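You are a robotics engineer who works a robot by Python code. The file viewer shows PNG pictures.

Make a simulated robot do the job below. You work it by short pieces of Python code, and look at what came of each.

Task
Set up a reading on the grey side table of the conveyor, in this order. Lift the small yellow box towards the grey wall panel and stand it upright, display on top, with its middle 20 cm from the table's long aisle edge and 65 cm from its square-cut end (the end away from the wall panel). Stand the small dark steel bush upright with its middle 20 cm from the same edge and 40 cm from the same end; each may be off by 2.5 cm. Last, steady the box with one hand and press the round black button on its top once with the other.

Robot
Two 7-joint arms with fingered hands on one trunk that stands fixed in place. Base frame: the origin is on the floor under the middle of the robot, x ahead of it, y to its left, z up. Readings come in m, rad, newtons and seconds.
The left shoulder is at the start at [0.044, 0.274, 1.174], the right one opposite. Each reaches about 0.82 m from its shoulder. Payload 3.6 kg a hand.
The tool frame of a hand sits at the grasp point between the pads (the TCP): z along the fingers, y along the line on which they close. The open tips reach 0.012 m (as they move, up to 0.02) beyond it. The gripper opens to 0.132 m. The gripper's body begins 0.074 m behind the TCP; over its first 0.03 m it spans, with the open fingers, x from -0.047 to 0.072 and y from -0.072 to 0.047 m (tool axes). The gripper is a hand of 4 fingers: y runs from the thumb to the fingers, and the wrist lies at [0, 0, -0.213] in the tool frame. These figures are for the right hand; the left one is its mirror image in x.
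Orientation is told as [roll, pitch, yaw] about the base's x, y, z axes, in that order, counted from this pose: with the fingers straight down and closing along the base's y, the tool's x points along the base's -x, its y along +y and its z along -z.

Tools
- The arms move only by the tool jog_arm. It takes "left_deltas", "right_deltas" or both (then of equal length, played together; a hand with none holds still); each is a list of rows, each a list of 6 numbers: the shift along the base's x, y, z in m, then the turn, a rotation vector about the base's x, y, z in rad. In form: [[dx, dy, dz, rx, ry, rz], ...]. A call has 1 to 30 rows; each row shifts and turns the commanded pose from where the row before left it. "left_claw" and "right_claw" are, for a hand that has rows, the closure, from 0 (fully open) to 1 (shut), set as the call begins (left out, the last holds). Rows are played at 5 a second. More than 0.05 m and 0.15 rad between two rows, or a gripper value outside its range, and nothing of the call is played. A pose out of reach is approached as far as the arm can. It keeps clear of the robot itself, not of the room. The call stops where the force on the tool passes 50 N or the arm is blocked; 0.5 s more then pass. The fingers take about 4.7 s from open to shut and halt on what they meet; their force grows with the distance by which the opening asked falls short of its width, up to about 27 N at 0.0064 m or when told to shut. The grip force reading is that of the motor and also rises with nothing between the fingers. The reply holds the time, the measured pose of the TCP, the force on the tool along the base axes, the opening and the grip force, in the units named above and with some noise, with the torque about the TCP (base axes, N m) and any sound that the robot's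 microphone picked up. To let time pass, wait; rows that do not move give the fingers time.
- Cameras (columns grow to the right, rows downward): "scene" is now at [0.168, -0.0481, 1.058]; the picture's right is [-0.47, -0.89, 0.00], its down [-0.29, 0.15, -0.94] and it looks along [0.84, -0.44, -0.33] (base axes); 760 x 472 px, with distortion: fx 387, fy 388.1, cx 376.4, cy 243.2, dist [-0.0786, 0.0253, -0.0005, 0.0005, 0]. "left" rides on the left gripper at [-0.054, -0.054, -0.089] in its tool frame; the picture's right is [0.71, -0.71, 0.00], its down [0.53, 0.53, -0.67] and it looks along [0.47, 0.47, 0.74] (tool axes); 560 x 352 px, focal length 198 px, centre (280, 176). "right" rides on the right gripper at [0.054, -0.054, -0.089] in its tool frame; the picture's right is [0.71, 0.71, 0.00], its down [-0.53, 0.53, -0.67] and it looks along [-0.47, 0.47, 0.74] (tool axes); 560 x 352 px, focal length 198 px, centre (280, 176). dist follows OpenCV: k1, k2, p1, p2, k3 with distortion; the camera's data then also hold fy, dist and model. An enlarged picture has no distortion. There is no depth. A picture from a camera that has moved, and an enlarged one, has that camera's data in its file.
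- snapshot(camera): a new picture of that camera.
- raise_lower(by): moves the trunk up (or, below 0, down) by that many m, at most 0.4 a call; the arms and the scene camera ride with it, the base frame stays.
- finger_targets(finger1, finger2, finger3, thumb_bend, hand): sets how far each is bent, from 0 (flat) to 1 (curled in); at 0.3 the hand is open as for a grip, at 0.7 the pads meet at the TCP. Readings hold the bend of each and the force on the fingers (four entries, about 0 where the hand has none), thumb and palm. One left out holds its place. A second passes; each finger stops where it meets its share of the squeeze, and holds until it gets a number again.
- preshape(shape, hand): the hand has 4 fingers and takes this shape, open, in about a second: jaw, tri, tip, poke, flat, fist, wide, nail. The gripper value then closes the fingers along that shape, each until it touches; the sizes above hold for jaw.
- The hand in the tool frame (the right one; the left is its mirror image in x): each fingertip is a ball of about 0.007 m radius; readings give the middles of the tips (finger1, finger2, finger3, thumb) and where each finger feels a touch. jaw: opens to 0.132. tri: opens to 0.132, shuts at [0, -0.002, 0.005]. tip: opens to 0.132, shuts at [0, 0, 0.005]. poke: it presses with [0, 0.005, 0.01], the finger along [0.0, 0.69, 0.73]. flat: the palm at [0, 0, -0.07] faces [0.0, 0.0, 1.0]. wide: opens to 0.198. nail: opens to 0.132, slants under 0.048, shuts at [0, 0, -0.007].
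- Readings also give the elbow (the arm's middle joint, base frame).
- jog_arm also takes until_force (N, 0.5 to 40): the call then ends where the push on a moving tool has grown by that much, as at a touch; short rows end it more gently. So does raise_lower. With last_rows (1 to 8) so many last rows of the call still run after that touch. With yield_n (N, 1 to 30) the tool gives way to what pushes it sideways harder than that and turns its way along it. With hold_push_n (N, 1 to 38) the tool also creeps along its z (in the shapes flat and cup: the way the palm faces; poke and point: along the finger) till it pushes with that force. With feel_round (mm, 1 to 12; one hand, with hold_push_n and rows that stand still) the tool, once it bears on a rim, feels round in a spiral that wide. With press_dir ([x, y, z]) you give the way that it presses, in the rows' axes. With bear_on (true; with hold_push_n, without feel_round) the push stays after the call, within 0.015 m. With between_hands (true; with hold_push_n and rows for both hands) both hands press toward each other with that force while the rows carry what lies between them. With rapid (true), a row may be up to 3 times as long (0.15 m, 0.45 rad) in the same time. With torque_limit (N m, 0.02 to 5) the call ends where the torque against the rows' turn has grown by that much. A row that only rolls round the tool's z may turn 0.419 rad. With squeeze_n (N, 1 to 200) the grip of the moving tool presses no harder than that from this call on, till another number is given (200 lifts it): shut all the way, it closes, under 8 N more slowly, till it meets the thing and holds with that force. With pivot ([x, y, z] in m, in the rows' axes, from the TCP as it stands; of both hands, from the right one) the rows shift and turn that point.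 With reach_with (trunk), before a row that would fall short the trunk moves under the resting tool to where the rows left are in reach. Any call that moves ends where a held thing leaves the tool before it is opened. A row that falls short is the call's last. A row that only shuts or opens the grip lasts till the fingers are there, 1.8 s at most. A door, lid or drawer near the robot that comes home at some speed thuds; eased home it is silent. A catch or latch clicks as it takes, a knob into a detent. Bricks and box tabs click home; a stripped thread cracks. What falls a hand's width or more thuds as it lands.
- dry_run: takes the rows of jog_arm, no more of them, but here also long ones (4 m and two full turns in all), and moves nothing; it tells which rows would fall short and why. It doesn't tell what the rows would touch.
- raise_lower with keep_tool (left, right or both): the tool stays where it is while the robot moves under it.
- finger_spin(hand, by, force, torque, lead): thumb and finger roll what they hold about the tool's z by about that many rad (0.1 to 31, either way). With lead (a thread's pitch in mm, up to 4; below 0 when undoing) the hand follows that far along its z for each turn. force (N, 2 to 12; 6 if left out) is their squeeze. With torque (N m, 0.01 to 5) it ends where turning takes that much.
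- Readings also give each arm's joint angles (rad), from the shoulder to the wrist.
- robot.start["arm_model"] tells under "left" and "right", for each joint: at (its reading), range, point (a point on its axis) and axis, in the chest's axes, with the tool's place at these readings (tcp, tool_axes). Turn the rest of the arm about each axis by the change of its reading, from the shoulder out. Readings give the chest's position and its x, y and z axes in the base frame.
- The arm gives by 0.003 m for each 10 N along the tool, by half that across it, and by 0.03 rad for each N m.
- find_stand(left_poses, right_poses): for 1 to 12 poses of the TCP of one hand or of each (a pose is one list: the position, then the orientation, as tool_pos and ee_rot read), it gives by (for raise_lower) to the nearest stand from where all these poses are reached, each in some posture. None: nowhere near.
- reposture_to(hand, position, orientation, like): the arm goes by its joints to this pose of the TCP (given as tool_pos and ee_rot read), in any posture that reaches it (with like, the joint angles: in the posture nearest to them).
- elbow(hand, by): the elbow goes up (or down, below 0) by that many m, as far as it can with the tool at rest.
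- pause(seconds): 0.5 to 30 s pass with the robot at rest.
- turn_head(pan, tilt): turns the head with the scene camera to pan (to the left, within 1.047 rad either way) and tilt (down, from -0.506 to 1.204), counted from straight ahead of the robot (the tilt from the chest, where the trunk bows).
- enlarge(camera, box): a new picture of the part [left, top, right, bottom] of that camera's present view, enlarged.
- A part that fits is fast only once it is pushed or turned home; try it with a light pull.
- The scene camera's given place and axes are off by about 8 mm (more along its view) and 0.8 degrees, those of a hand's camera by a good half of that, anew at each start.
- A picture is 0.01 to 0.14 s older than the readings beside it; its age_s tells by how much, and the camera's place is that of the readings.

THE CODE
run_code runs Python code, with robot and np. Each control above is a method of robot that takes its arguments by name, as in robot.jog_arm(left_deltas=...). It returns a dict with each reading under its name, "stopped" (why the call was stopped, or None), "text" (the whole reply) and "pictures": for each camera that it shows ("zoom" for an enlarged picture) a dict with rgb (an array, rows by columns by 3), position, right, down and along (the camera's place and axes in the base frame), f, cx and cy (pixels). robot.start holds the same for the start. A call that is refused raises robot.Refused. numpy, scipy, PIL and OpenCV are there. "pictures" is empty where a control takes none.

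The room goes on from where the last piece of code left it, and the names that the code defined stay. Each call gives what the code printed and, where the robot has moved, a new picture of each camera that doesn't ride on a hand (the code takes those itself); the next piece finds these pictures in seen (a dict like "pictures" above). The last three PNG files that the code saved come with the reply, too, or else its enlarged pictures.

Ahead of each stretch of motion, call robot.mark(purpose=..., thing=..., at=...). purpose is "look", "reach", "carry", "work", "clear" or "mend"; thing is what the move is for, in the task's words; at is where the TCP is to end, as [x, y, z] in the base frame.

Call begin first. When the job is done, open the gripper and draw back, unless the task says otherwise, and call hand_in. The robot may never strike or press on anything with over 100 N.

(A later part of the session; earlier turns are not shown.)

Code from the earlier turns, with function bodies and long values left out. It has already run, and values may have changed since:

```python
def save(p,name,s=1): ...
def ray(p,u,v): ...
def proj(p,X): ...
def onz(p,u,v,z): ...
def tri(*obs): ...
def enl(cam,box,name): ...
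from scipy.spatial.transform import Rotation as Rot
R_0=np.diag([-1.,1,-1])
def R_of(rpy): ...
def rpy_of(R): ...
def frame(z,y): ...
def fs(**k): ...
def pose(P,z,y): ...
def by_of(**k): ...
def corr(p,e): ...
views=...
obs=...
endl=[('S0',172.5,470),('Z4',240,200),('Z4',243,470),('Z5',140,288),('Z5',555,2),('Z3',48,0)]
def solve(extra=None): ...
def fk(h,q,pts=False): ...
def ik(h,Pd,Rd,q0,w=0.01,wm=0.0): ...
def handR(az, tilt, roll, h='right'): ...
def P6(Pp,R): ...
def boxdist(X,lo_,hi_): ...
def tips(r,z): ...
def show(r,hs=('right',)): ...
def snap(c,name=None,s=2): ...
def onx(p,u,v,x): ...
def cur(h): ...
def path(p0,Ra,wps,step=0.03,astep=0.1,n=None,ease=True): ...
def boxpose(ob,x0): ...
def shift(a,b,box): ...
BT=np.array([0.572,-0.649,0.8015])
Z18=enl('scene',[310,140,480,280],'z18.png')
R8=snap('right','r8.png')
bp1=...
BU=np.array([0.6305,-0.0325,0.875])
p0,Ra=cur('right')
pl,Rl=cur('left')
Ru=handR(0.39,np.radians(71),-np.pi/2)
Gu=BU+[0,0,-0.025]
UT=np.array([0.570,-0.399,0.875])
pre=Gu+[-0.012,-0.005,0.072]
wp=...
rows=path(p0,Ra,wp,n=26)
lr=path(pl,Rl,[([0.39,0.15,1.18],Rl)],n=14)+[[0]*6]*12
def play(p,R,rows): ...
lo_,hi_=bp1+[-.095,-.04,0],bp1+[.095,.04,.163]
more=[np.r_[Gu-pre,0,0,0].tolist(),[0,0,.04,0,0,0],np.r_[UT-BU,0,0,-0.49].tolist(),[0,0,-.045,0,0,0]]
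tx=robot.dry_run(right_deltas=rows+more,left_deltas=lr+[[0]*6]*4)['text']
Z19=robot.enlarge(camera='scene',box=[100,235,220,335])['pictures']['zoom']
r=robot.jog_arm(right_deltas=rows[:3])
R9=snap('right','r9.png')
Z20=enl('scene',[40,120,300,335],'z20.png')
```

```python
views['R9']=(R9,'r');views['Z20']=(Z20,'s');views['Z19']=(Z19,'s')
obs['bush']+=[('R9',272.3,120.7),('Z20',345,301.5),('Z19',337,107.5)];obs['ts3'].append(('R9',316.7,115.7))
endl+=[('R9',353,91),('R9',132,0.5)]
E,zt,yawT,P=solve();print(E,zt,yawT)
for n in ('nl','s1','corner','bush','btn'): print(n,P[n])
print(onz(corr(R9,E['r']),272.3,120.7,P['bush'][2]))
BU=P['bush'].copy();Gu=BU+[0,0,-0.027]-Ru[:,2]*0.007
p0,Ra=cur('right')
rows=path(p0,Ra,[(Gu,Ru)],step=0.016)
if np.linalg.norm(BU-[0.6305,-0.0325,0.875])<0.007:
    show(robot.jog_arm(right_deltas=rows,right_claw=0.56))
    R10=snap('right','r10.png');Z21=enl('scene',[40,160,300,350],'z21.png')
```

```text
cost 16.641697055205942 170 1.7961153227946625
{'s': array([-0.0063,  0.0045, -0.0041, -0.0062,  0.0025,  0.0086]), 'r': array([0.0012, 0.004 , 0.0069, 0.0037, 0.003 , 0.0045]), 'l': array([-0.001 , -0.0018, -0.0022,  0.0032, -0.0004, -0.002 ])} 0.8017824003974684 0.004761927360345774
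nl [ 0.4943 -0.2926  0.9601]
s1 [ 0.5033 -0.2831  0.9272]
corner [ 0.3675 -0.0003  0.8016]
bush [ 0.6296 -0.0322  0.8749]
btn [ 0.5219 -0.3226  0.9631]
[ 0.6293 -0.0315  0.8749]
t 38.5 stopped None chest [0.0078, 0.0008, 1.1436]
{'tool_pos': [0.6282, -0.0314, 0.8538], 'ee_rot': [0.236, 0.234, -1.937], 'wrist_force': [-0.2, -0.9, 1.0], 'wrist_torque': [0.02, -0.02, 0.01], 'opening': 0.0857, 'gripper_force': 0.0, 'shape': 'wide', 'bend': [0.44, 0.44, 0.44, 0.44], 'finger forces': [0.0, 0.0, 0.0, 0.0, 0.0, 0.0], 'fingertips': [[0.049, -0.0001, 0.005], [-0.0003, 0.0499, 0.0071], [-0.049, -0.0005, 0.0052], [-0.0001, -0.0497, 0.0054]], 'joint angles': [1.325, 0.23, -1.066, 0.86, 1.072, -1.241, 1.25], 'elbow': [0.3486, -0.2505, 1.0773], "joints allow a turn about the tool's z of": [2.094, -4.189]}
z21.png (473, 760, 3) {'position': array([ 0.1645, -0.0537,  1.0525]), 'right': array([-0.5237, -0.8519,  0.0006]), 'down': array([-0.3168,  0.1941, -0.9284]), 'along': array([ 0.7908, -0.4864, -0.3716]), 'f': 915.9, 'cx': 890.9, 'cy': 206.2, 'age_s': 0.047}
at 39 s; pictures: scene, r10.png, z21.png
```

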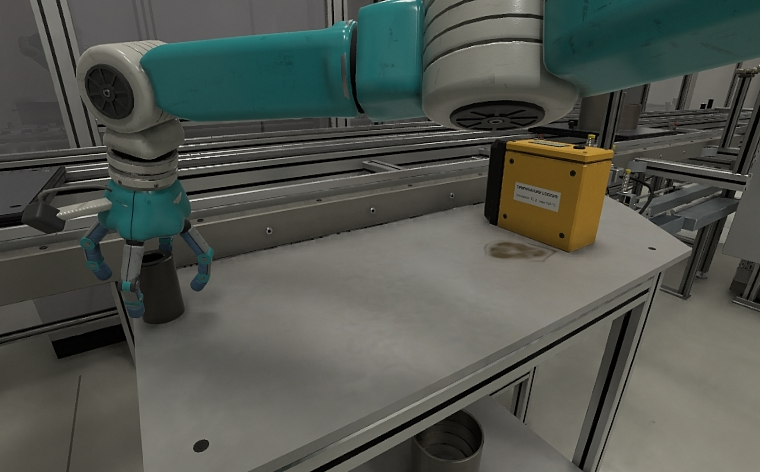

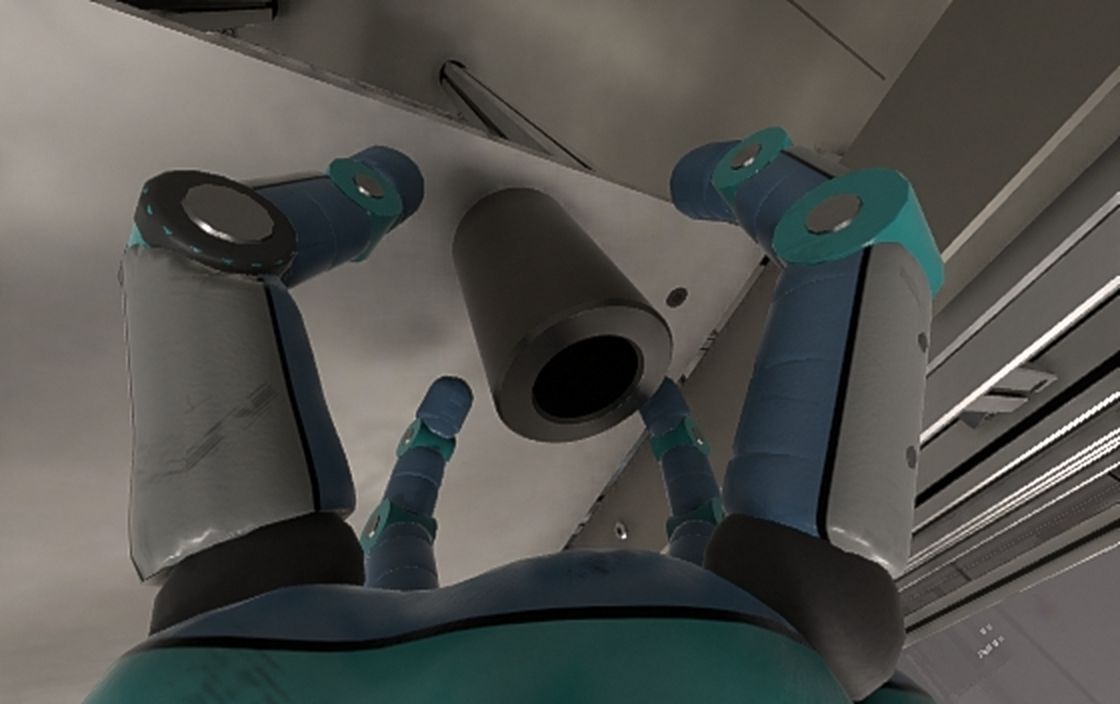

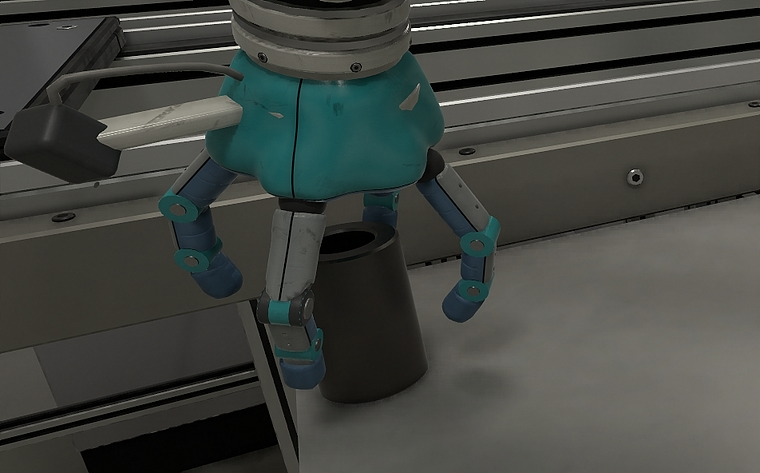

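```python
show(robot.jog_arm(right_deltas=[[0]*6],right_claw=1.0,squeeze_n=18))
R11=snap('right','r11.png');Z22=enl('scene',[40,160,300,350],'z22.png')
```

```text
t 41.5 stopped None chest [0.008, 0.0007, 1.1435]
{'tool_pos': [0.6256, -0.031, 0.8536], 'ee_rot': [0.235, 0.229, -1.937], 'wrist_force': [0.1, -1.3, 0.0], 'mean force': [-0.04, -0.24, 0.15], 'wrist_torque': [-0.06, 0.09, 0.01], 'opening': 0.0416, 'gripper_force': 18.0, 'shape': 'wide', 'bend': [0.59, 0.55, 0.56, 0.59], 'finger forces': [14.5, 15.8, 16.2, 0.1, 16.7, 0.0], 'fingertips': [[0.0259, 0.0008, 0.0039], [-0.0005, 0.0316, 0.0054], [-0.0306, -0.0005, 0.0045], [-0.0002, -0.0237, 0.0052]], 'touch': [[0.0225, -0.0005, 0.0042], [0.0004, 0.029, 0.0044], [-0.026, -0.0005, 0.0047], [-0.0006, -0.0198, 0.0054]], 'joint angles': [1.325, 0.229, -1.066, 0.855, 1.075, -1.243, 1.246], 'elbow': [0.3486, -0.2505, 1.0773], "joints allow a turn about the tool's z of": [2.094, -4.189]}
z22.png (473, 760, 3) {'position': array([ 0.1647, -0.0538,  1.0524]), 'right': array([-0.5238, -0.8519,  0.0006]), 'down': array([-0.317 ,  0.1942, -0.9283]), 'along': array([ 0.7907, -0.4864, -0.3718]), 'f': 915.9, 'cx': 890.9, 'cy': 206.2, 'age_s': 0.026}
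at 42 s; pictures: scene, r11.png, z22.png
```

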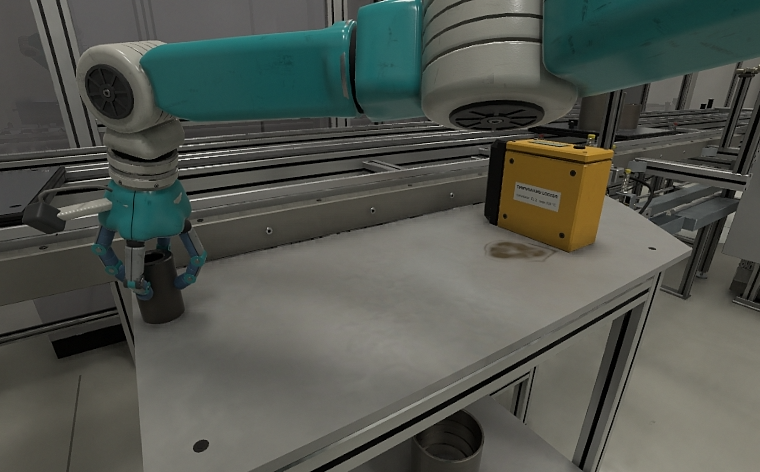

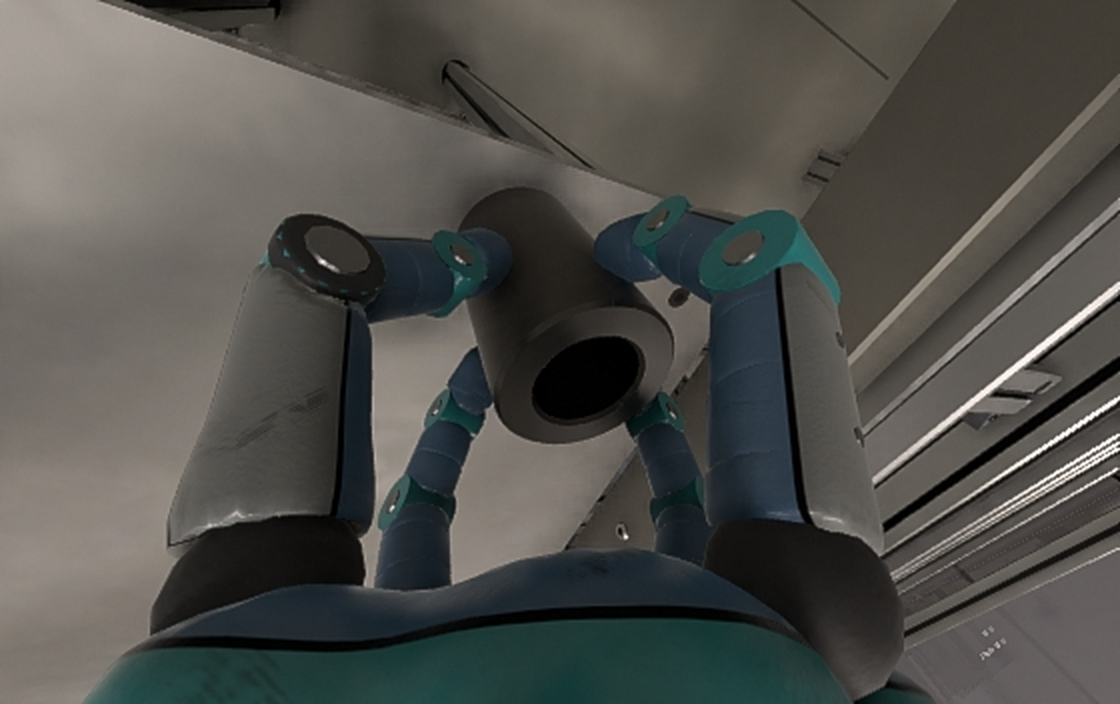

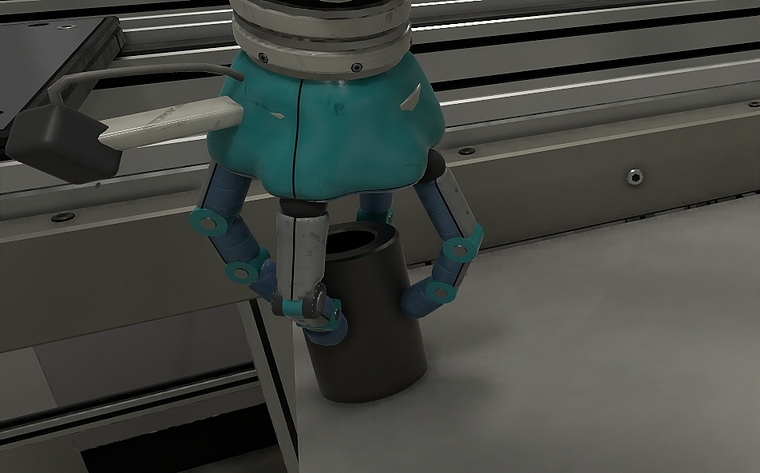

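```python
p0,Ra=cur('right');p0=(p0+Gu)/2
UT=np.array([0.5695,-0.3993,BU[2]]);dR=Rot.from_euler('z',-0.45).as_matrix()
Pt=UT-dR@(BU-p0)
robot.mark(purpose='carry',thing='small dark steel bush',at=Pt.tolist())
rz=lambda a:Rot.from_euler('z',a).as_matrix()
rows=path(p0,Ra,[(p0+[-0.001,-0.004,0.022],Ra),(p0+[-0.015,-0.08,0.042],rz(-0.1)@Ra),(Pt+[0.008,0.06,0.04],rz(-0.39)@Ra),(Pt+[0,0,0.013],dR@Ra)],step=0.021)
tx=robot.dry_run(right_deltas=rows+[[0,0,-0.02,0,0,0]])['text'];print(len(rows),tx)
if tx.startswith('every'):
    show(robot.jog_arm(right_deltas=rows))
    R12=snap('right','r12.png');Z23=enl('scene',[340,170,520,300],'z23.png')
```

```text
23 every row is in reach
right fingertips at the last pose, as now bent (base frame): [[0.586, -0.38, 0.849], [0.588, -0.421, 0.85], [0.546, -0.418, 0.835], [0.553, -0.38, 0.837]]
t 46.6 stopped None chest [0.0082, 0.0003, 1.1431]
{'tool_pos': [0.5648, -0.3979, 0.8669], 'ee_rot': [0.235, 0.234, -2.387], 'wrist_force': [-0.2, 0.4, -6.9], 'wrist_torque': [0.03, 0.04, 0.01], 'opening': 0.0412, 'gripper_force': 18.2, 'shape': 'wide', 'bend': [0.59, 0.55, 0.56, 0.59], 'finger forces': [15.4, 16.0, 15.1, 0.0, 15.6, 0.1], 'fingertips': [[0.0252, 0.0001, 0.004], [-0.0005, 0.0316, 0.0054], [-0.0306, -0.0005, 0.0045], [-0.0002, -0.0237, 0.0052]], 'touch': [[0.0221, -0.0002, 0.004], [0.0004, 0.0274, 0.0041], [-0.0272, 0.0004, 0.0055], [0.0002, -0.0203, 0.0062]], 'joint angles': [0.934, 1.122, -0.916, 1.527, 1.189, -1.244, 1.431], 'elbow': [0.2347, -0.5195, 1.0928], "joints allow a turn about the tool's z of": [2.793, -4.538]}
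z23.png (473, 760, 3) {'position': array([ 0.1649, -0.0541,  1.0519]), 'right': array([-0.5237, -0.8519,  0.0004]), 'down': array([-0.3172,  0.1946, -0.9282]), 'along': array([ 0.7906, -0.4863, -0.3721]), 'f': 1393.7, 'cx': 183.9, 'cy': 266.0, 'age_s': 0.031}
at 47 s; pictures: scene, r12.png, z23.png
```

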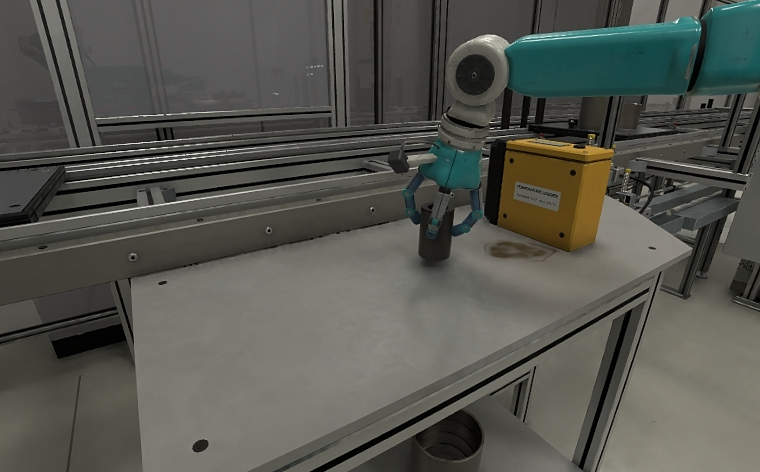

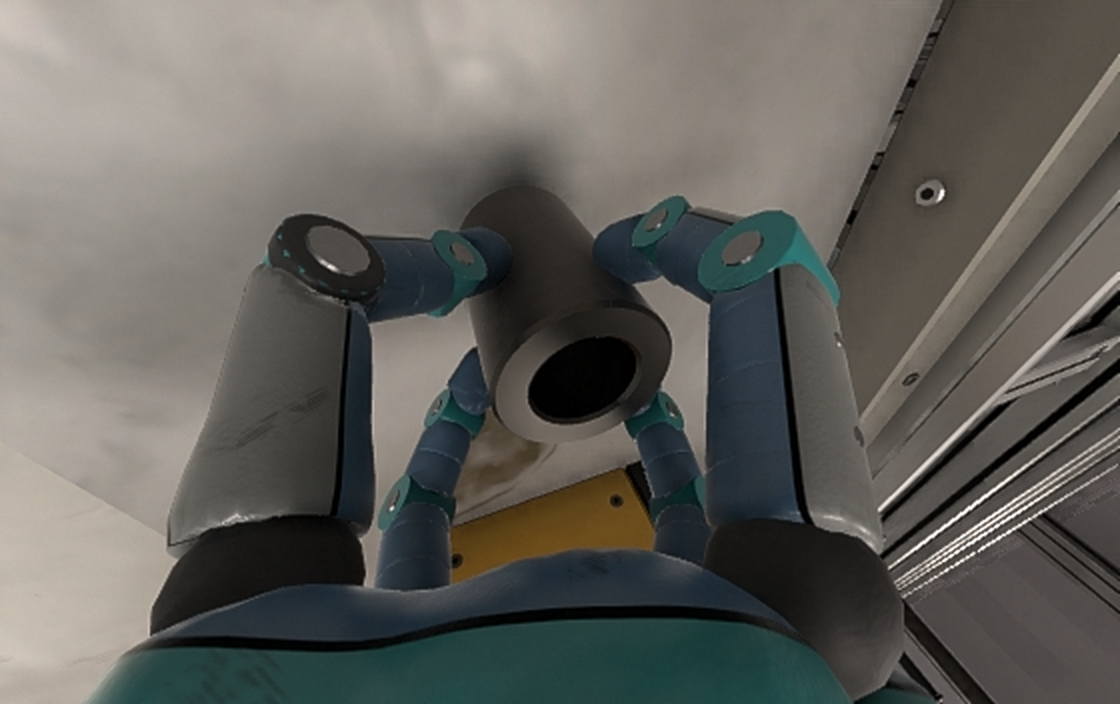

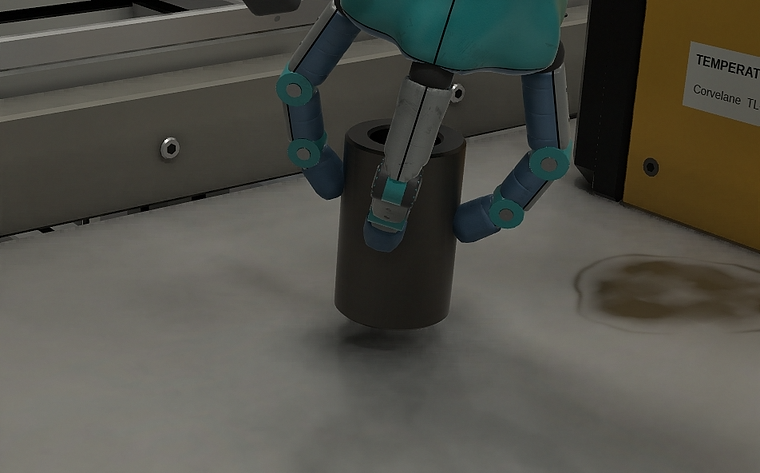

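```python
r=robot.jog_arm(right_deltas=[[0.0005,0,-0.004,0,0,0]]*2+[[0,0,-0.0015,0,0,0]]*8,until_force=6);show(r)
if r['stopped']:
    robot.mark(purpose='clear',thing='small dark steel bush',at=[0.54,-0.41,0.93])
    show(robot.jog_arm(right_deltas=[[0]*6],right_claw=0.58,squeeze_n=200),('right','left'))
R13=snap('right','r13.png');Z24=enl('scene',[340,170,520,300],'z24.png')
```

```text
t 48.9 stopped stopped in row 9 (right hand): the force on the tool changed by as much as was asked; the commanded pose now lies on the row's line, as far along as the tool got chest [0.0079, 0.0005, 1.1436]
{'tool_pos': [0.5673, -0.3981, 0.8546], 'ee_rot': [0.234, 0.23, -2.387], 'wrist_force': [-1.1, -0.9, -4.4], 'wrist_torque': [-0.01, 0.03, 0.02], 'opening': 0.0412, 'gripper_force': 17.8, 'shape': 'wide', 'bend': [0.59, 0.55, 0.56, 0.59], 'finger forces': [15.8, 16.3, 16.0, 0.0, 15.8, 0.0], 'fingertips': [[0.0252, 0.0001, 0.004], [-0.0005, 0.0316, 0.0054], [-0.0306, -0.0005, 0.0045], [-0.0002, -0.0237, 0.0052]], 'touch': [[0.0221, 0.0001, 0.0041], [0.0005, 0.0282, 0.0045], [-0.0264, 0.0, 0.0055], [0.0, -0.0195, 0.0061]], 'joint angles': [0.92, 1.103, -0.923, 1.504, 1.173, -1.227, 1.426], 'elbow': [0.2385, -0.5151, 1.0861], "joints allow a turn about the tool's z of": [2.793, -4.538]}
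{'stopped in row 9 (right hand)': "the force on the tool changed by as much as was asked; the commanded pose now lies on the row's line, as far along as the tool got"}
t 50.9 stopped None chest [0.0076, 0.0007, 1.1437]
{'tool_pos': [0.5688, -0.3976, 0.8538], 'ee_rot': [0.238, 0.234, -2.387], 'wrist_force': [-0.3, 1.5, -0.5], 'mean force': [0.11, -0.25, -0.85], 'wrist_torque': [-0.01, 0.02, 0.04], 'opening': 0.0829, 'gripper_force': 0.2, 'shape': 'wide', 'bend': [0.45, 0.44, 0.45, 0.45], 'finger forces': [0.0, 0.0, 0.0, 0.0, 0.0, 0.1], 'fingertips': [[0.0478, 0.0007, 0.0047], [-0.0006, 0.0492, 0.0063], [-0.0475, 0.0, 0.0059], [0.0007, -0.0479, 0.0054]], 'joint angles': [0.918, 1.101, -0.923, 1.503, 1.169, -1.222, 1.426], 'elbow': [0.2344, -0.5169, 1.0856], "joints allow a turn about the tool's z of": [2.793, -4.538]}
{'tool_pos': [0.391, 0.15, 1.1805], 'ee_rot': [-0.001, 0.002, 0.0], 'wrist_force': [-0.3, 0.3, 0.0], 'mean force': [0.23, 0.04, -0.12], 'wrist_torque': [-0.02, -0.02, -0.02], 'opening': 0.1317, 'gripper_force': 0.1, 'shape': 'jaw', 'bend': [0.3, 0.3, 0.3, 0.3], 'finger forces': [0.0, 0.0, 0.1, 0.1, 0.1, 0.0], 'fingertips': [[-0.0726, 0.0, 0.0054], [0.0001, 0.0725, 0.0047], [0.0728, -0.0002, 0.005], [-0.0011, -0.0731, 0.0063]], 'joint angles': [1.986, 0.988, -1.244, 1.756, -1.025, 1.765, -0.3], 'elbow': [0.2828, 0.4088, 1.325]}
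z24.png (473, 760, 3) {'position': array([ 0.1644, -0.0538,  1.0526]), 'right': array([-0.5237, -0.8519,  0.0005]), 'down': array([-0.3167,  0.1942, -0.9284]), 'along': array([ 0.7908, -0.4864, -0.3715]), 'f': 1393.7, 'cx': 183.9, 'cy': 266.0, 'age_s': 0.045}
at 51 s; pictures: scene, r13.png, z24.png
```

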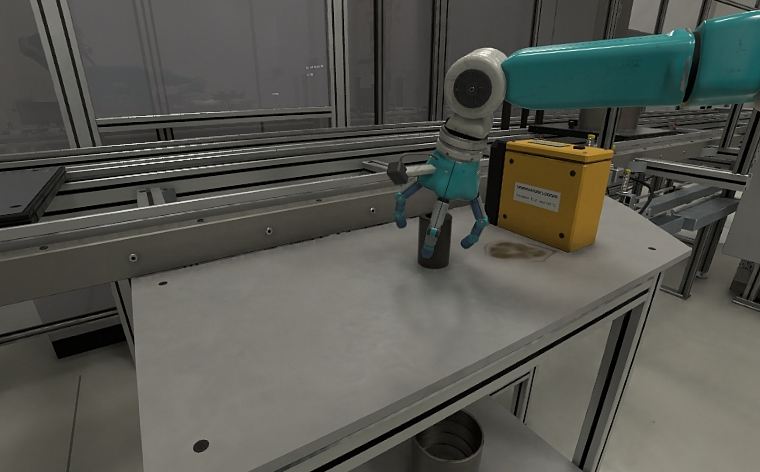

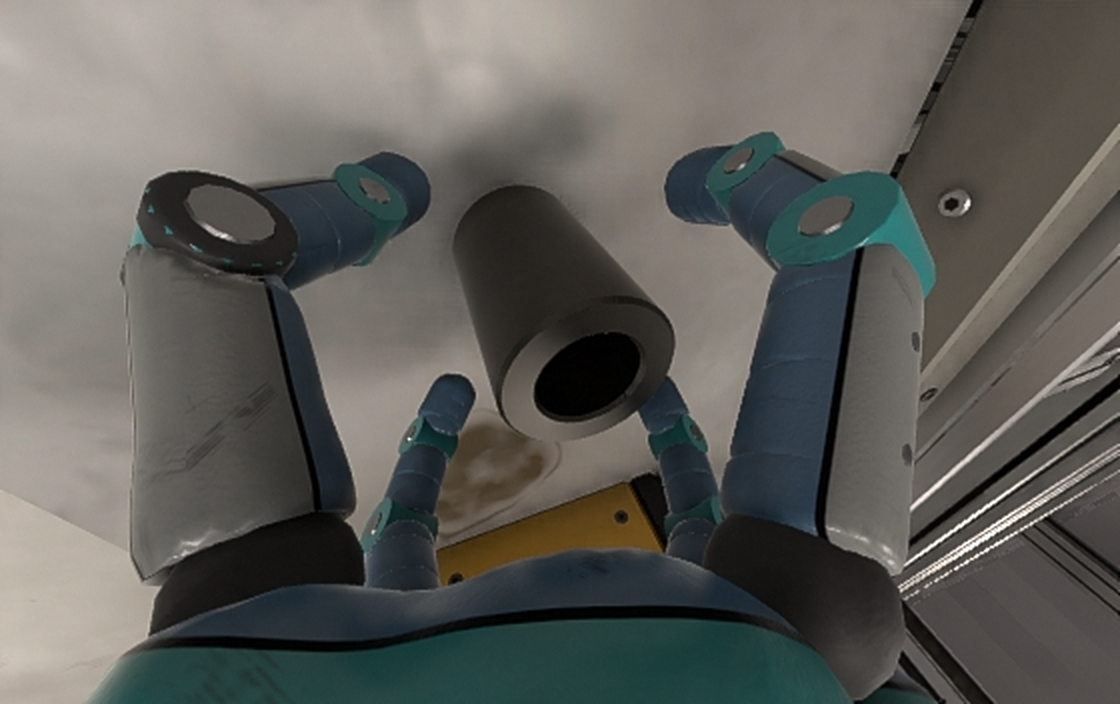

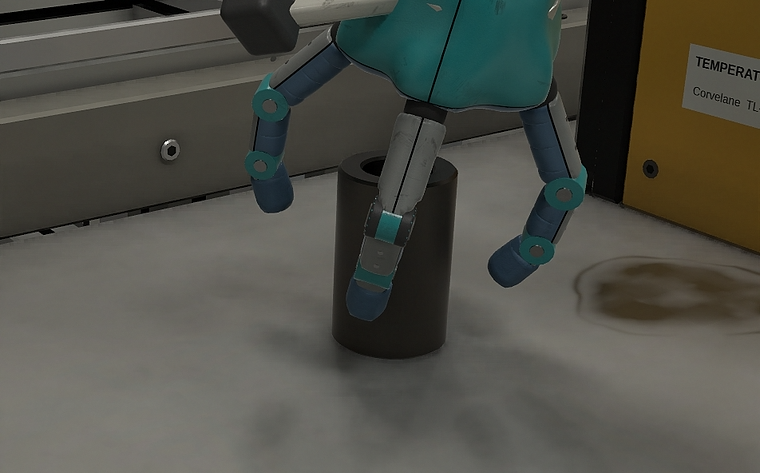

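```python
print('bush',tri((corr(R13,E['r']),293.8,188.5),(corr(Z24,E['s']),398,167)))
p0,Ra=cur('right');pl,Rl=cur('left')
Rb=handR(0.0,np.radians(-4),-np.pi/2)
G2=np.array([bp1[0]-0.095+0.017,bp1[1]-0.0005,0.884])
wp=[(p0+[-0.012,0,0.06],Ra),([0.47,-0.50,0.93],handR(-0.03,0.65,-np.pi/2)),([0.435,-0.62,0.90],handR(0,0.08,-np.pi/2)),(G2+[-0.04,0,0.004],Rb),(G2,Rb)]
rowsR=path(p0,Ra,wp,n=28)
print(robot.dry_run(right_deltas=rowsR)['text'])
def long_rows(p,R,wps):
    out=[]
    for q,S in wps:
        out.append(np.r_[np.array(q)-p,Rot.from_matrix(S@R.T).as_rotvec()].tolist());p,R=np.array(q),S
    return out
rr=long_rows(p0,Ra,wp)
def tiltR(az,t,yaw):
    return Rot.from_rotvec(np.array([np.sin(az),-np.cos(az),0])*t).as_matrix()@rz(yaw)@R_0
def dl(Pp,R,rr=rr):
    l=long_rows(pl,Rl,[(np.array(Pp)+[0,0,.05],R),(Pp,R)])
    return robot.dry_run(right_deltas=rr+[[0]*6]*2,left_deltas=[[0]*6]*len(rr)+l)['text'].split('\n')[0][:330]
print('nearest corner of placed box:',dl([0.479,-0.608,0.95],tiltR(-1.1,1.35,0)))
for B in ([0.46,-0.17],[0.46,-0.22],[0.46,-0.26],[0.43,-0.29],[0.5,-0.2]):
    az=np.arctan2(B[1]-0.274,B[0]-0.044)
    for t in (15,25,35,45):
        print(B,t,dl(B+[0.968],tiltR(az,np.radians(t),0))[:150])
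```

```text
bush (array([ 0.5685, -0.397 ,  0.876 ]), [0.0002, 0.0002])
every row is in reach
right fingertips at the last pose, as now bent (base frame): [[0.497, -0.614, 0.918], [0.498, -0.683, 0.918], [0.503, -0.682, 0.85], [0.502, -0.614, 0.85]]
nearest corner of placed box: left hand would fall short: row 6, 7 (row 6: the arm would meet the robot's body; short by 0.361 m and 0.628 rad; no clear posture reaches the last pose from here; with reach_with the robot looks for a place from which the rows are in reach)
[0.46, -0.17] 15 left hand would fall short: row 6 (row 6: the arm would meet the robot's body; short by 0.011 m and 0.0 rad; no clear posture reaches the last pose fr
[0.46, -0.17] 25 every row is in reach
[0.46, -0.17] 35 every row is in reach
[0.46, -0.17] 45 every row is in reach
[0.46, -0.22] 15 left hand would fall short: row 6, 7 (row 6: the arm would meet the robot's body; short by 0.075 m and 0.052 rad; no clear posture reaches the last po
[0.46, -0.22] 25 left hand would fall short: row 6, 7 (row 6: the arm would meet the robot's body; short by 0.031 m and 0.035 rad; no clear posture reaches the last po
[0.46, -0.22] 35 every row is in reach
[0.46, -0.22] 45 every row is in reach
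[0.46, -0.26] 15 left hand would fall short: row 6, 7 (row 6: the arm would meet the robot's body; short by 0.124 m and 0.07 rad; no clear posture reaches the last pos
[0.46, -0.26] 25 left hand would fall short: row 6, 7 (row 6: the arm would meet the robot's body; short by 0.086 m and 0.087 rad; no clear posture reaches the last po
[0.46, -0.26] 35 left hand would fall short: row 6, 7 (row 6: the arm would meet the robot's body; short by 0.043 m and 0.07 rad; no clear posture reaches the last pos
[0.46, -0.26] 45 every row is in reach
[0.43, -0.29] 15 left hand would fall short: row 6, 7 (row 6: the arm would meet the robot's body; short by 0.15 m and 0.087 rad; no clear posture reaches the last pos
[0.43, -0.29] 25 left hand would fall short: row 6, 7 (row 6: the arm would meet the robot's body; short by 0.114 m and 0.105 rad; no clear posture reaches the last po
[0.43, -0.29] 35 left hand would fall short: row 6, 7 (row 6: the arm would meet the robot's body; short by 0.075 m and 0.105 rad; no clear posture reaches the last po
[0.43, -0.29] 45 left hand would fall short: row 6, 7 (row 6: the arm would meet the robot's body; short by 0.044 m and 0.07 rad; the last pose is in reach with the tr
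[0.5, -0.2] 15 left hand would fall short: row 6, 7 (row 6: the arm would meet the robot's body; short by 0.069 m and 0.052 rad; no clear posture reaches the last po
[0.5, -0.2] 25 left hand would fall short: row 6, 7 (row 6: the arm would meet the robot's body; short by 0.022 m and 0.017 rad; no clear posture reaches the last po
[0.5, -0.2] 35 every row is in reach
[0.5, -0.2] 45 every row is in reach
at 51 s; pictures: scene
```

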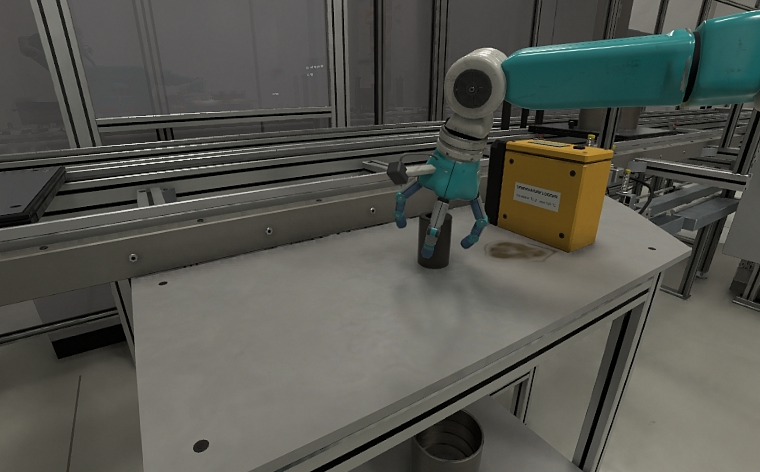

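```python
for yawP,Gp in ((0.25,[0.45,-0.17,0.89]),(0.1,[0.45,-0.17,0.89]),(0.25,[0.46,-0.15,0.89])):
    Gp=np.array(Gp);Rp=rz(yawP)@Rb
    w2=wp+[(G2+[0,0,.04],Rb),([0.35,-0.50,0.925],Rb),([0.345,-0.40,0.925],rz(0.1)@Rb),([0.36,-0.31,0.925],Rp),(Gp+[0,0,.035],Rp),(Gp,Rp)]
    r2=long_rows(p0,Ra,w2)
    B=Gp+rz(yawP)@[0.021,0,0];az=np.arctan2(B[1]-0.274,B[0]-0.044)
    print(yawP,Gp,robot.dry_run(right_deltas=r2)['text'].split('\n')[0])
    for t in (20,25,30): print('  ',t,dl([B[0],B[1],0.965],tiltR(az,np.radians(t),0),r2))
print('box clear',[round(float(boxdist(p+tips(.0835,-.002)@R.T,lo_,hi_).min()),3) for p,R in play(p0,Ra,rowsR)])
U=np.array([0.569,-0.398,0.876])
print('bush clear',[round(float(boxdist(p+tips(.05+.002*i,.005)@R.T,U-[.024,.024,.08],U+[.024,.024,0]).min()),3) for i,(p,R) in enumerate(play(p0,Ra,rowsR))][:12])
print('low',[round(float((p+tips(.0835,-.002)@R.T)[:,2].min()),3) for p,R in play(p0,Ra,rowsR)])
```

```text
0.25 [ 0.45 -0.17  0.89] every row is in reach
   20 every row is in reach
   25 every row is in reach
   30 every row is in reach
0.1 [ 0.45 -0.17  0.89] every row is in reach
   20 every row is in reach
   25 every row is in reach
   30 every row is in reach
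0.25 [ 0.46 -0.15  0.89] every row is in reach
   20 every row is in reach
   25 every row is in reach
   30 every row is in reach
box clear [0.148, 0.148, 0.148, 0.148, 0.148, 0.146, 0.141, 0.132, 0.12, 0.105, 0.089, 0.073, 0.058, 0.045, 0.031, 0.019, 0.016, 0.021, 0.027, 0.033, 0.038, 0.042, 0.04, 0.032, 0.024, 0.019, 0.019, 0.019]
bush clear [0.014, 0.018, 0.021, 0.029, 0.036, 0.04, 0.045, 0.051, 0.061, 0.072, 0.082, 0.089]
low [0.847, 0.861, 0.876, 0.889, 0.896, 0.896, 0.896, 0.895, 0.894, 0.892, 0.89, 0.888, 0.886, 0.883, 0.879, 0.874, 0.868, 0.862, 0.856, 0.85, 0.845, 0.84, 0.835, 0.83, 0.828, 0.826, 0.825, 0.825]
at 51 s; pictures: scene
```

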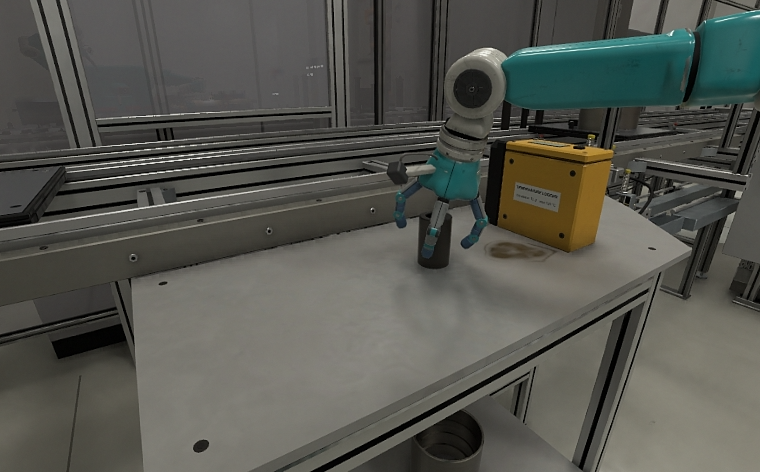

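```python
wp=[(p0+[-0.012,0,0.06],Ra),([0.445,-0.49,0.93],handR(-0.03,0.6,-np.pi/2)),([0.425,-0.61,0.90],handR(0,0.08,-np.pi/2)),(G2+[-0.045,0,0.004],Rb),(G2,Rb)]
rowsR=path(p0,Ra,wp,n=26)
cl=[round(float(boxdist(p+tips(.0835,-.002)@R.T,lo_,hi_).min()),3) for p,R in play(p0,Ra,rowsR)];print(cl,max(np.linalg.norm(r_[3:]) for r_ in rowsR))
tx=robot.dry_run(right_deltas=rowsR)['text'];print(tx)
if tx.startswith('every') and min(cl[:20])>0.028:
    r=robot.jog_arm(right_deltas=rowsR[:4],right_claw=0.22);print(r['stopped'])
    robot.mark(purpose='reach',thing='small yellow box',at=G2.tolist())
    show(robot.jog_arm(right_deltas=rowsR[4:]))
    R14=snap('right','r14.png');Z25=enl('scene',[400,120,700,290],'z25.png')
```

```text
[0.148, 0.148, 0.148, 0.148, 0.148, 0.145, 0.139, 0.13, 0.119, 0.105, 0.09, 0.075, 0.061, 0.048, 0.037, 0.032, 0.037, 0.043, 0.048, 0.052, 0.047, 0.037, 0.027, 0.019, 0.019, 0.019] 0.08197956370823506
every row is in reach
right fingertips at the last pose, as now bent (base frame): [[0.497, -0.614, 0.918], [0.498, -0.683, 0.919], [0.503, -0.682, 0.85], [0.502, -0.614, 0.85]]
None
t 57.1 stopped None chest [0.0074, 0.0007, 1.144]
{'tool_pos': [0.4953, -0.648, 0.8826], 'ee_rot': [1.668, 0.787, -1.501], 'wrist_force': [-0.4, 0.9, 0.2], 'wrist_torque': [-0.01, 0.0, 0.01], 'opening': 0.1538, 'gripper_force': 0.1, 'shape': 'wide', 'bend': [0.19, 0.19, 0.19, 0.11], 'finger forces': [0.1, 0.0, 0.0, 0.1, 0.0, 0.0], 'fingertips': [[0.0844, -0.0003, -0.0025], [0.0004, 0.0839, 0.0], [-0.0844, 0.0001, -0.0025], [-0.0006, -0.0837, -0.0023]], 'joint angles': [0.021, 0.63, 0.492, 1.223, -0.862, 0.595, 2.215], 'elbow': [0.0541, -0.4758, 0.9003], "joints allow a turn about the tool's z of": [1.92, -5.411]}
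z25.png (473, 760, 3) {'position': array([ 0.1641, -0.0538,  1.053 ]), 'right': array([-0.5237, -0.8519,  0.0003]), 'down': array([-0.3165,  0.1942, -0.9285]), 'along': array([ 0.7909, -0.4864, -0.3713]), 'f': 930.0, 'cx': -56.9, 'cy': 332.2, 'age_s': 0.037}
at 57 s; pictures: scene, r14.png, z25.png
```

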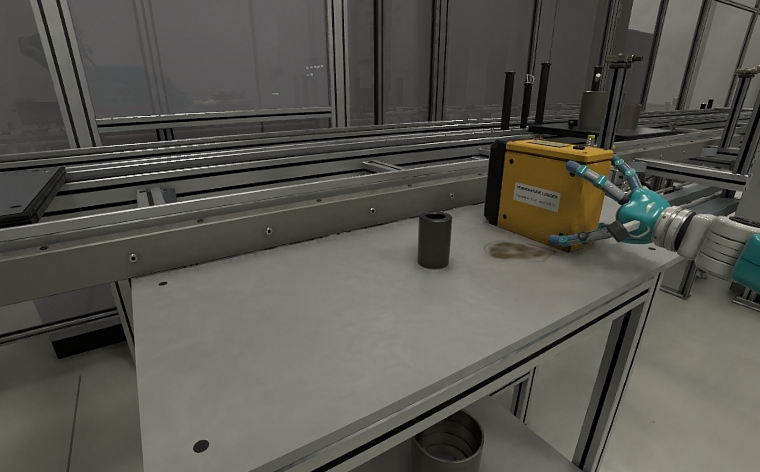

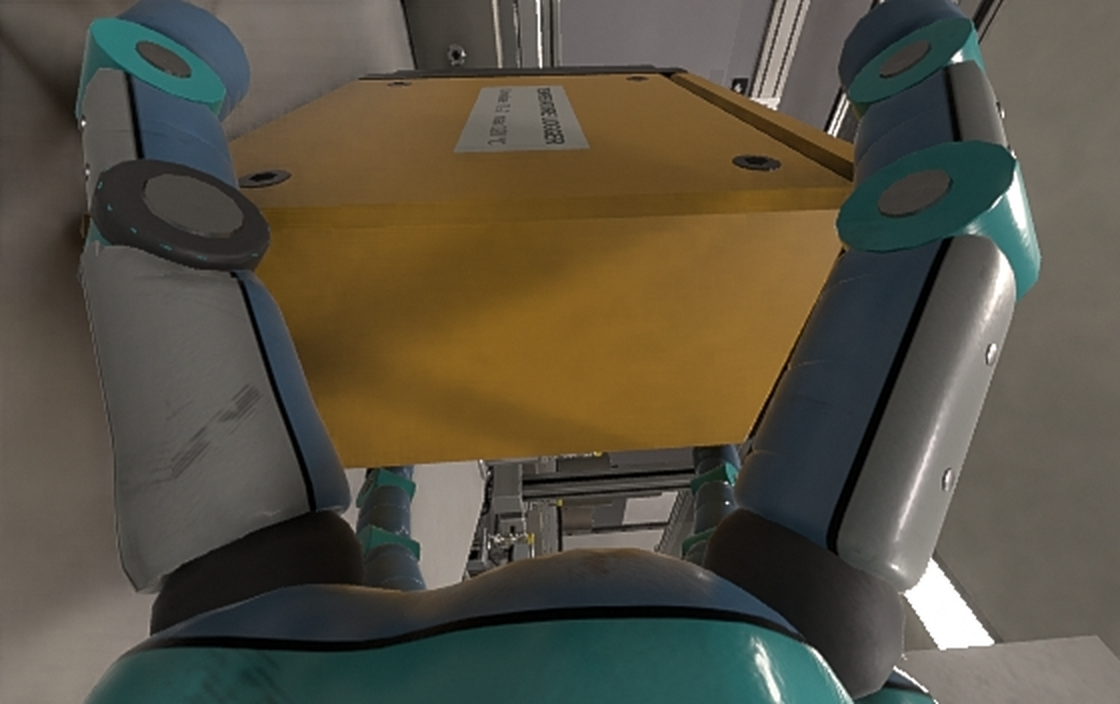

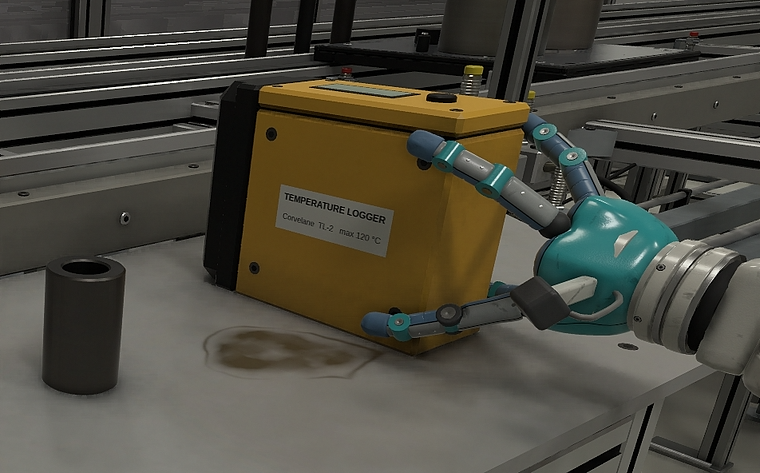

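```python
r=robot.jog_arm(right_deltas=[[0]*6],right_claw=1.0);show(r)
if min(r['right_finger forces'][i] for i in (0,1,2,4))>22:
    G3,RG3=cur('right')
    robot.mark(purpose='carry',thing='small yellow box',at=[0.455,-0.16,0.89])
    show(robot.jog_arm(right_deltas=[[0,0,d,0,-a,0] for d,a in ((0.002,.012),(0.004,.014),(0.007,.012),(0.010,.005),(0.011,0),(0.008,0),(0.004,0))]))
R15=snap('right','r15.png');Z26=enl('scene',[460,100,700,270],'z26.png')
```

```text
t 59.6 stopped None chest [0.0073, 0.0006, 1.144]
{'tool_pos': [0.494, -0.6486, 0.8824], 'ee_rot': [1.674, 0.788, -1.504], 'wrist_force': [-0.7, 0.3, -0.1], 'mean force': [-0.43, -0.17, 0.08], 'wrist_torque': [0.03, -0.17, -0.19], 'opening': 0.1165, 'gripper_force': 26.7, 'shape': 'wide', 'bend': [0.37, 0.37, 0.37, 0.34], 'finger forces': [25.2, 28.2, 32.9, 0.1, 36.3, 0.0], 'fingertips': [[0.0622, -0.0006, 0.0054], [-0.0003, 0.0603, 0.0066], [-0.0604, 0.0001, 0.0064], [-0.0001, -0.0635, 0.0069]], 'touch': [[0.0585, 0.0021, 0.0056], [0.0016, 0.0579, 0.0056], [-0.0599, -0.0026, 0.0058], [-0.0033, -0.0583, -0.0217]], 'joint angles': [0.019, 0.625, 0.496, 1.229, -0.862, 0.59, 2.213], 'elbow': [0.049, -0.4769, 0.9009], "joints allow a turn about the tool's z of": [1.92, -5.411]}
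t 61.5 stopped None chest [0.0084, -0.0007, 1.145]
{'tool_pos': [0.4964, -0.6502, 0.9263], 'ee_rot': [1.708, 0.779, -1.476], 'wrist_force': [0.6, 0.7, -15.4], 'wrist_torque': [-0.04, 1.3, -0.02], 'opening': 0.1163, 'gripper_force': 27.0, 'shape': 'wide', 'bend': [0.37, 0.37, 0.37, 0.34], 'finger forces': [35.5, 36.5, 31.3, 0.1, 31.9, 0.0], 'fingertips': [[0.0622, -0.0006, 0.0054], [0.0004, 0.0601, 0.0061], [-0.0621, 0.0002, 0.0053], [-0.0001, -0.0635, 0.0069]], 'touch': [[0.0589, 0.0014, 0.0058], [0.0025, 0.0579, 0.0061], [-0.0599, -0.0029, -0.0207], [-0.003, -0.0592, -0.0207]], 'joint angles': [-0.024, 0.695, 0.469, 1.347, -0.848, 0.508, 2.313], 'elbow': [0.0388, -0.4927, 0.9134], "joints allow a turn about the tool's z of": [1.92, -5.411]}
z26.png (473, 760, 3) {'position': array([ 0.1654, -0.0549,  1.0527]), 'right': array([-0.5237, -0.8519,  0.    ]), 'down': array([-0.3177,  0.1953, -0.9279]), 'along': array([ 0.7904, -0.4859, -0.3729]), 'f': 1026.5, 'cx': -182.8, 'cy': 397.9, 'age_s': 0.022}
at 61 s; pictures: scene, r15.png, z26.png
```

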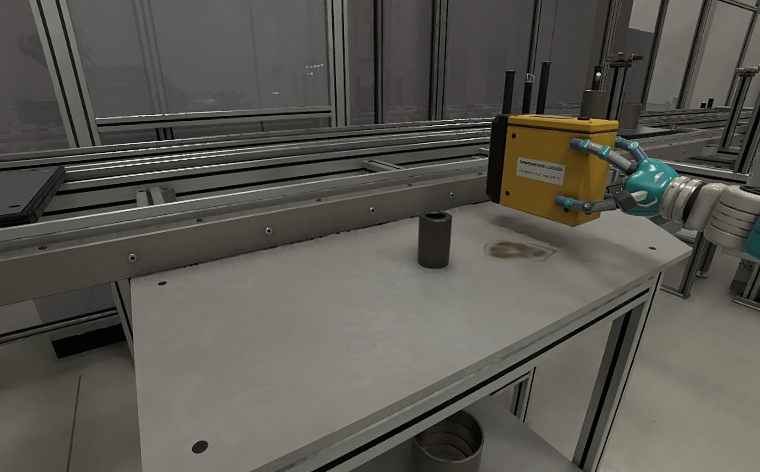

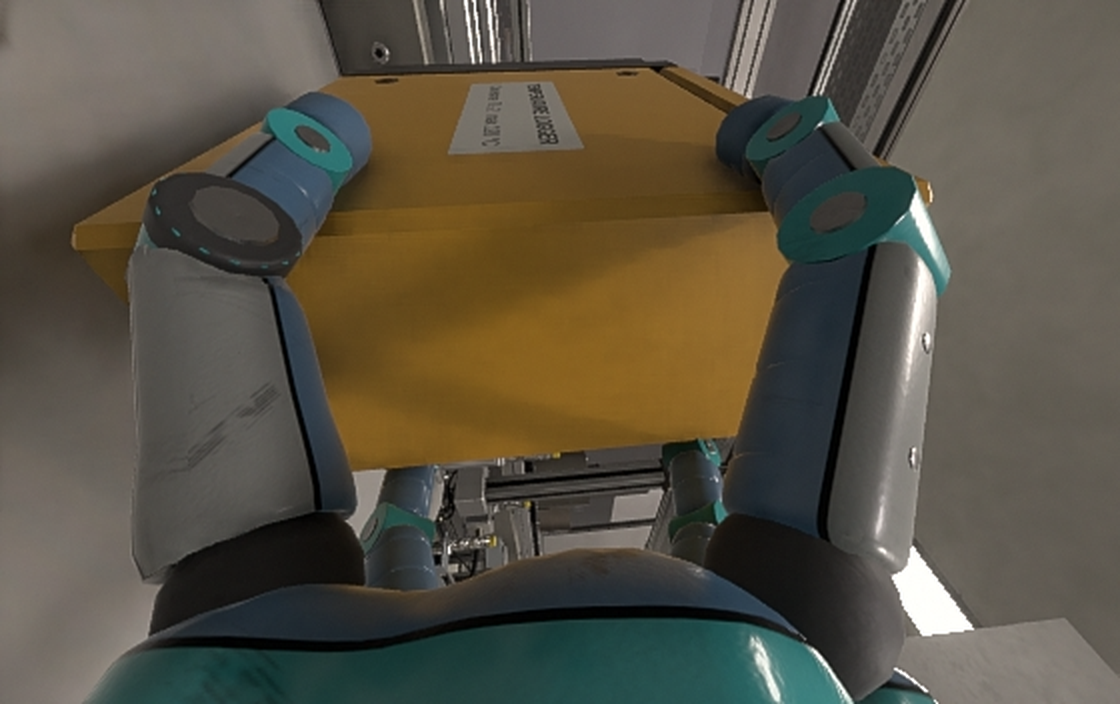

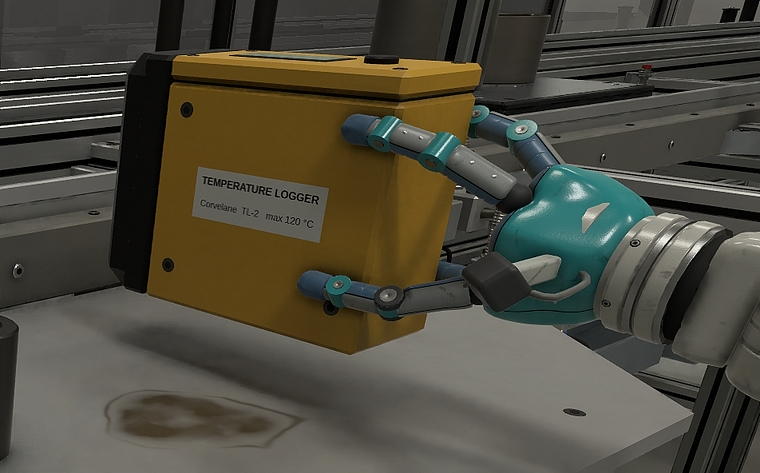

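```python
bp2,bR2=boxpose([(Z26,'s','s3',186.7,110),(Z26,'s','s4',168,265),(Z26,'s','s2',330.5,308),(R15,'r','s3',313.3,36.7),(R15,'r','s4',193,40.3)],BT)
p0,Ra=cur('right');Pl,Rlift=p0.copy(),Ra.copy()
relp,relR=Ra.T@(bp2-p0),Ra.T@bR2
Gp=np.array([0.455,-0.165,0.884]);Rp=rz(0.15)@Ra
wp=[([0.494,-0.60,0.965],Ra),([0.487,-0.49,0.992],rz(0.03)@Ra),([0.472,-0.31,0.992],rz(0.1)@Ra),(Gp+[0.003,-0.03,0.06],rz(0.14)@Ra),(Gp+[0,0,0.016],Rp)]
rows=path(p0,Ra,wp,n=30)
def bushclear(rows,p0,Ra):
    out=[];ring=U+np.array([[.024*np.cos(a),.024*np.sin(a),0] for a in np.linspace(0,6.28,16)])
    for p,R in play(p0,Ra,rows):
        out.append(boxdist((ring-(p+R@relp))@(R@relR),[-.095,-.04,0],[.095,.04,.16]).min())
    return min(out)
bc=bushclear(rows,p0,Ra);print(bc,max(np.linalg.norm(r_[:3]) for r_ in rows))
tx=robot.dry_run(right_deltas=rows)['text'];print(tx)
if tx.startswith('every') and bc>0.025:
    show(robot.jog_arm(right_deltas=rows))
    R16=snap('right','r16.png');Z27=enl('scene',[120,120,480,380],'z27.png')
```

```text
box [ 0.5757 -0.6498  0.8438] rot deg [-0.7013 -0.2828  0.8913] res 0.71 bottom near/far z [np.float64(0.8433), np.float64(0.8442)]
0.032933142399199054 0.023118840019948423
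every row is in reach
right fingertips at the last pose, as now bent (base frame): [[0.447, -0.119, 0.948], [0.46, -0.204, 0.946], [0.47, -0.204, 0.86], [0.458, -0.116, 0.859]]
t 68.1 stopped None chest [0.0086, -0.0016, 1.1428]
{'tool_pos': [0.4515, -0.1642, 0.9001], 'ee_rot': [1.718, 0.78, -1.316], 'wrist_force': [-0.1, 0.2, -14.9], 'wrist_torque': [-0.22, 1.29, -0.01], 'opening': 0.1162, 'gripper_force': 27.1, 'shape': 'wide', 'bend': [0.37, 0.38, 0.37, 0.33], 'finger forces': [41.3, 38.3, 27.0, 0.0, 24.5, 0.0], 'fingertips': [[0.0622, -0.0006, 0.0054], [0.0004, 0.0601, 0.0061], [-0.0612, 0.0, 0.0054], [0.0, -0.0673, 0.006]], 'touch': [[0.0598, 0.0011, 0.0058], [0.0022, 0.058, 0.0058], [-0.0584, -0.0031, 0.0067], [-0.003, -0.0596, -0.0231]], 'joint angles': [0.03, 0.487, -0.745, 2.093, 1.955, 0.719, -0.918], 'elbow': [0.0492, -0.4113, 0.8609], "joints allow a turn about the tool's z of": [2.793, -6.109]}
z27.png (473, 760, 3) {'position': array([ 0.1653, -0.054 ,  1.0525]), 'right': array([-0.5237, -0.8519,  0.0008]), 'down': array([-0.3177,  0.1945, -0.928 ]), 'along': array([ 0.7904, -0.4863, -0.3725]), 'f': 678.1, 'cx': 521.8, 'cy': 223.4, 'age_s': 0.033}
at 68 s; pictures: scene, r16.png, z27.png
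```

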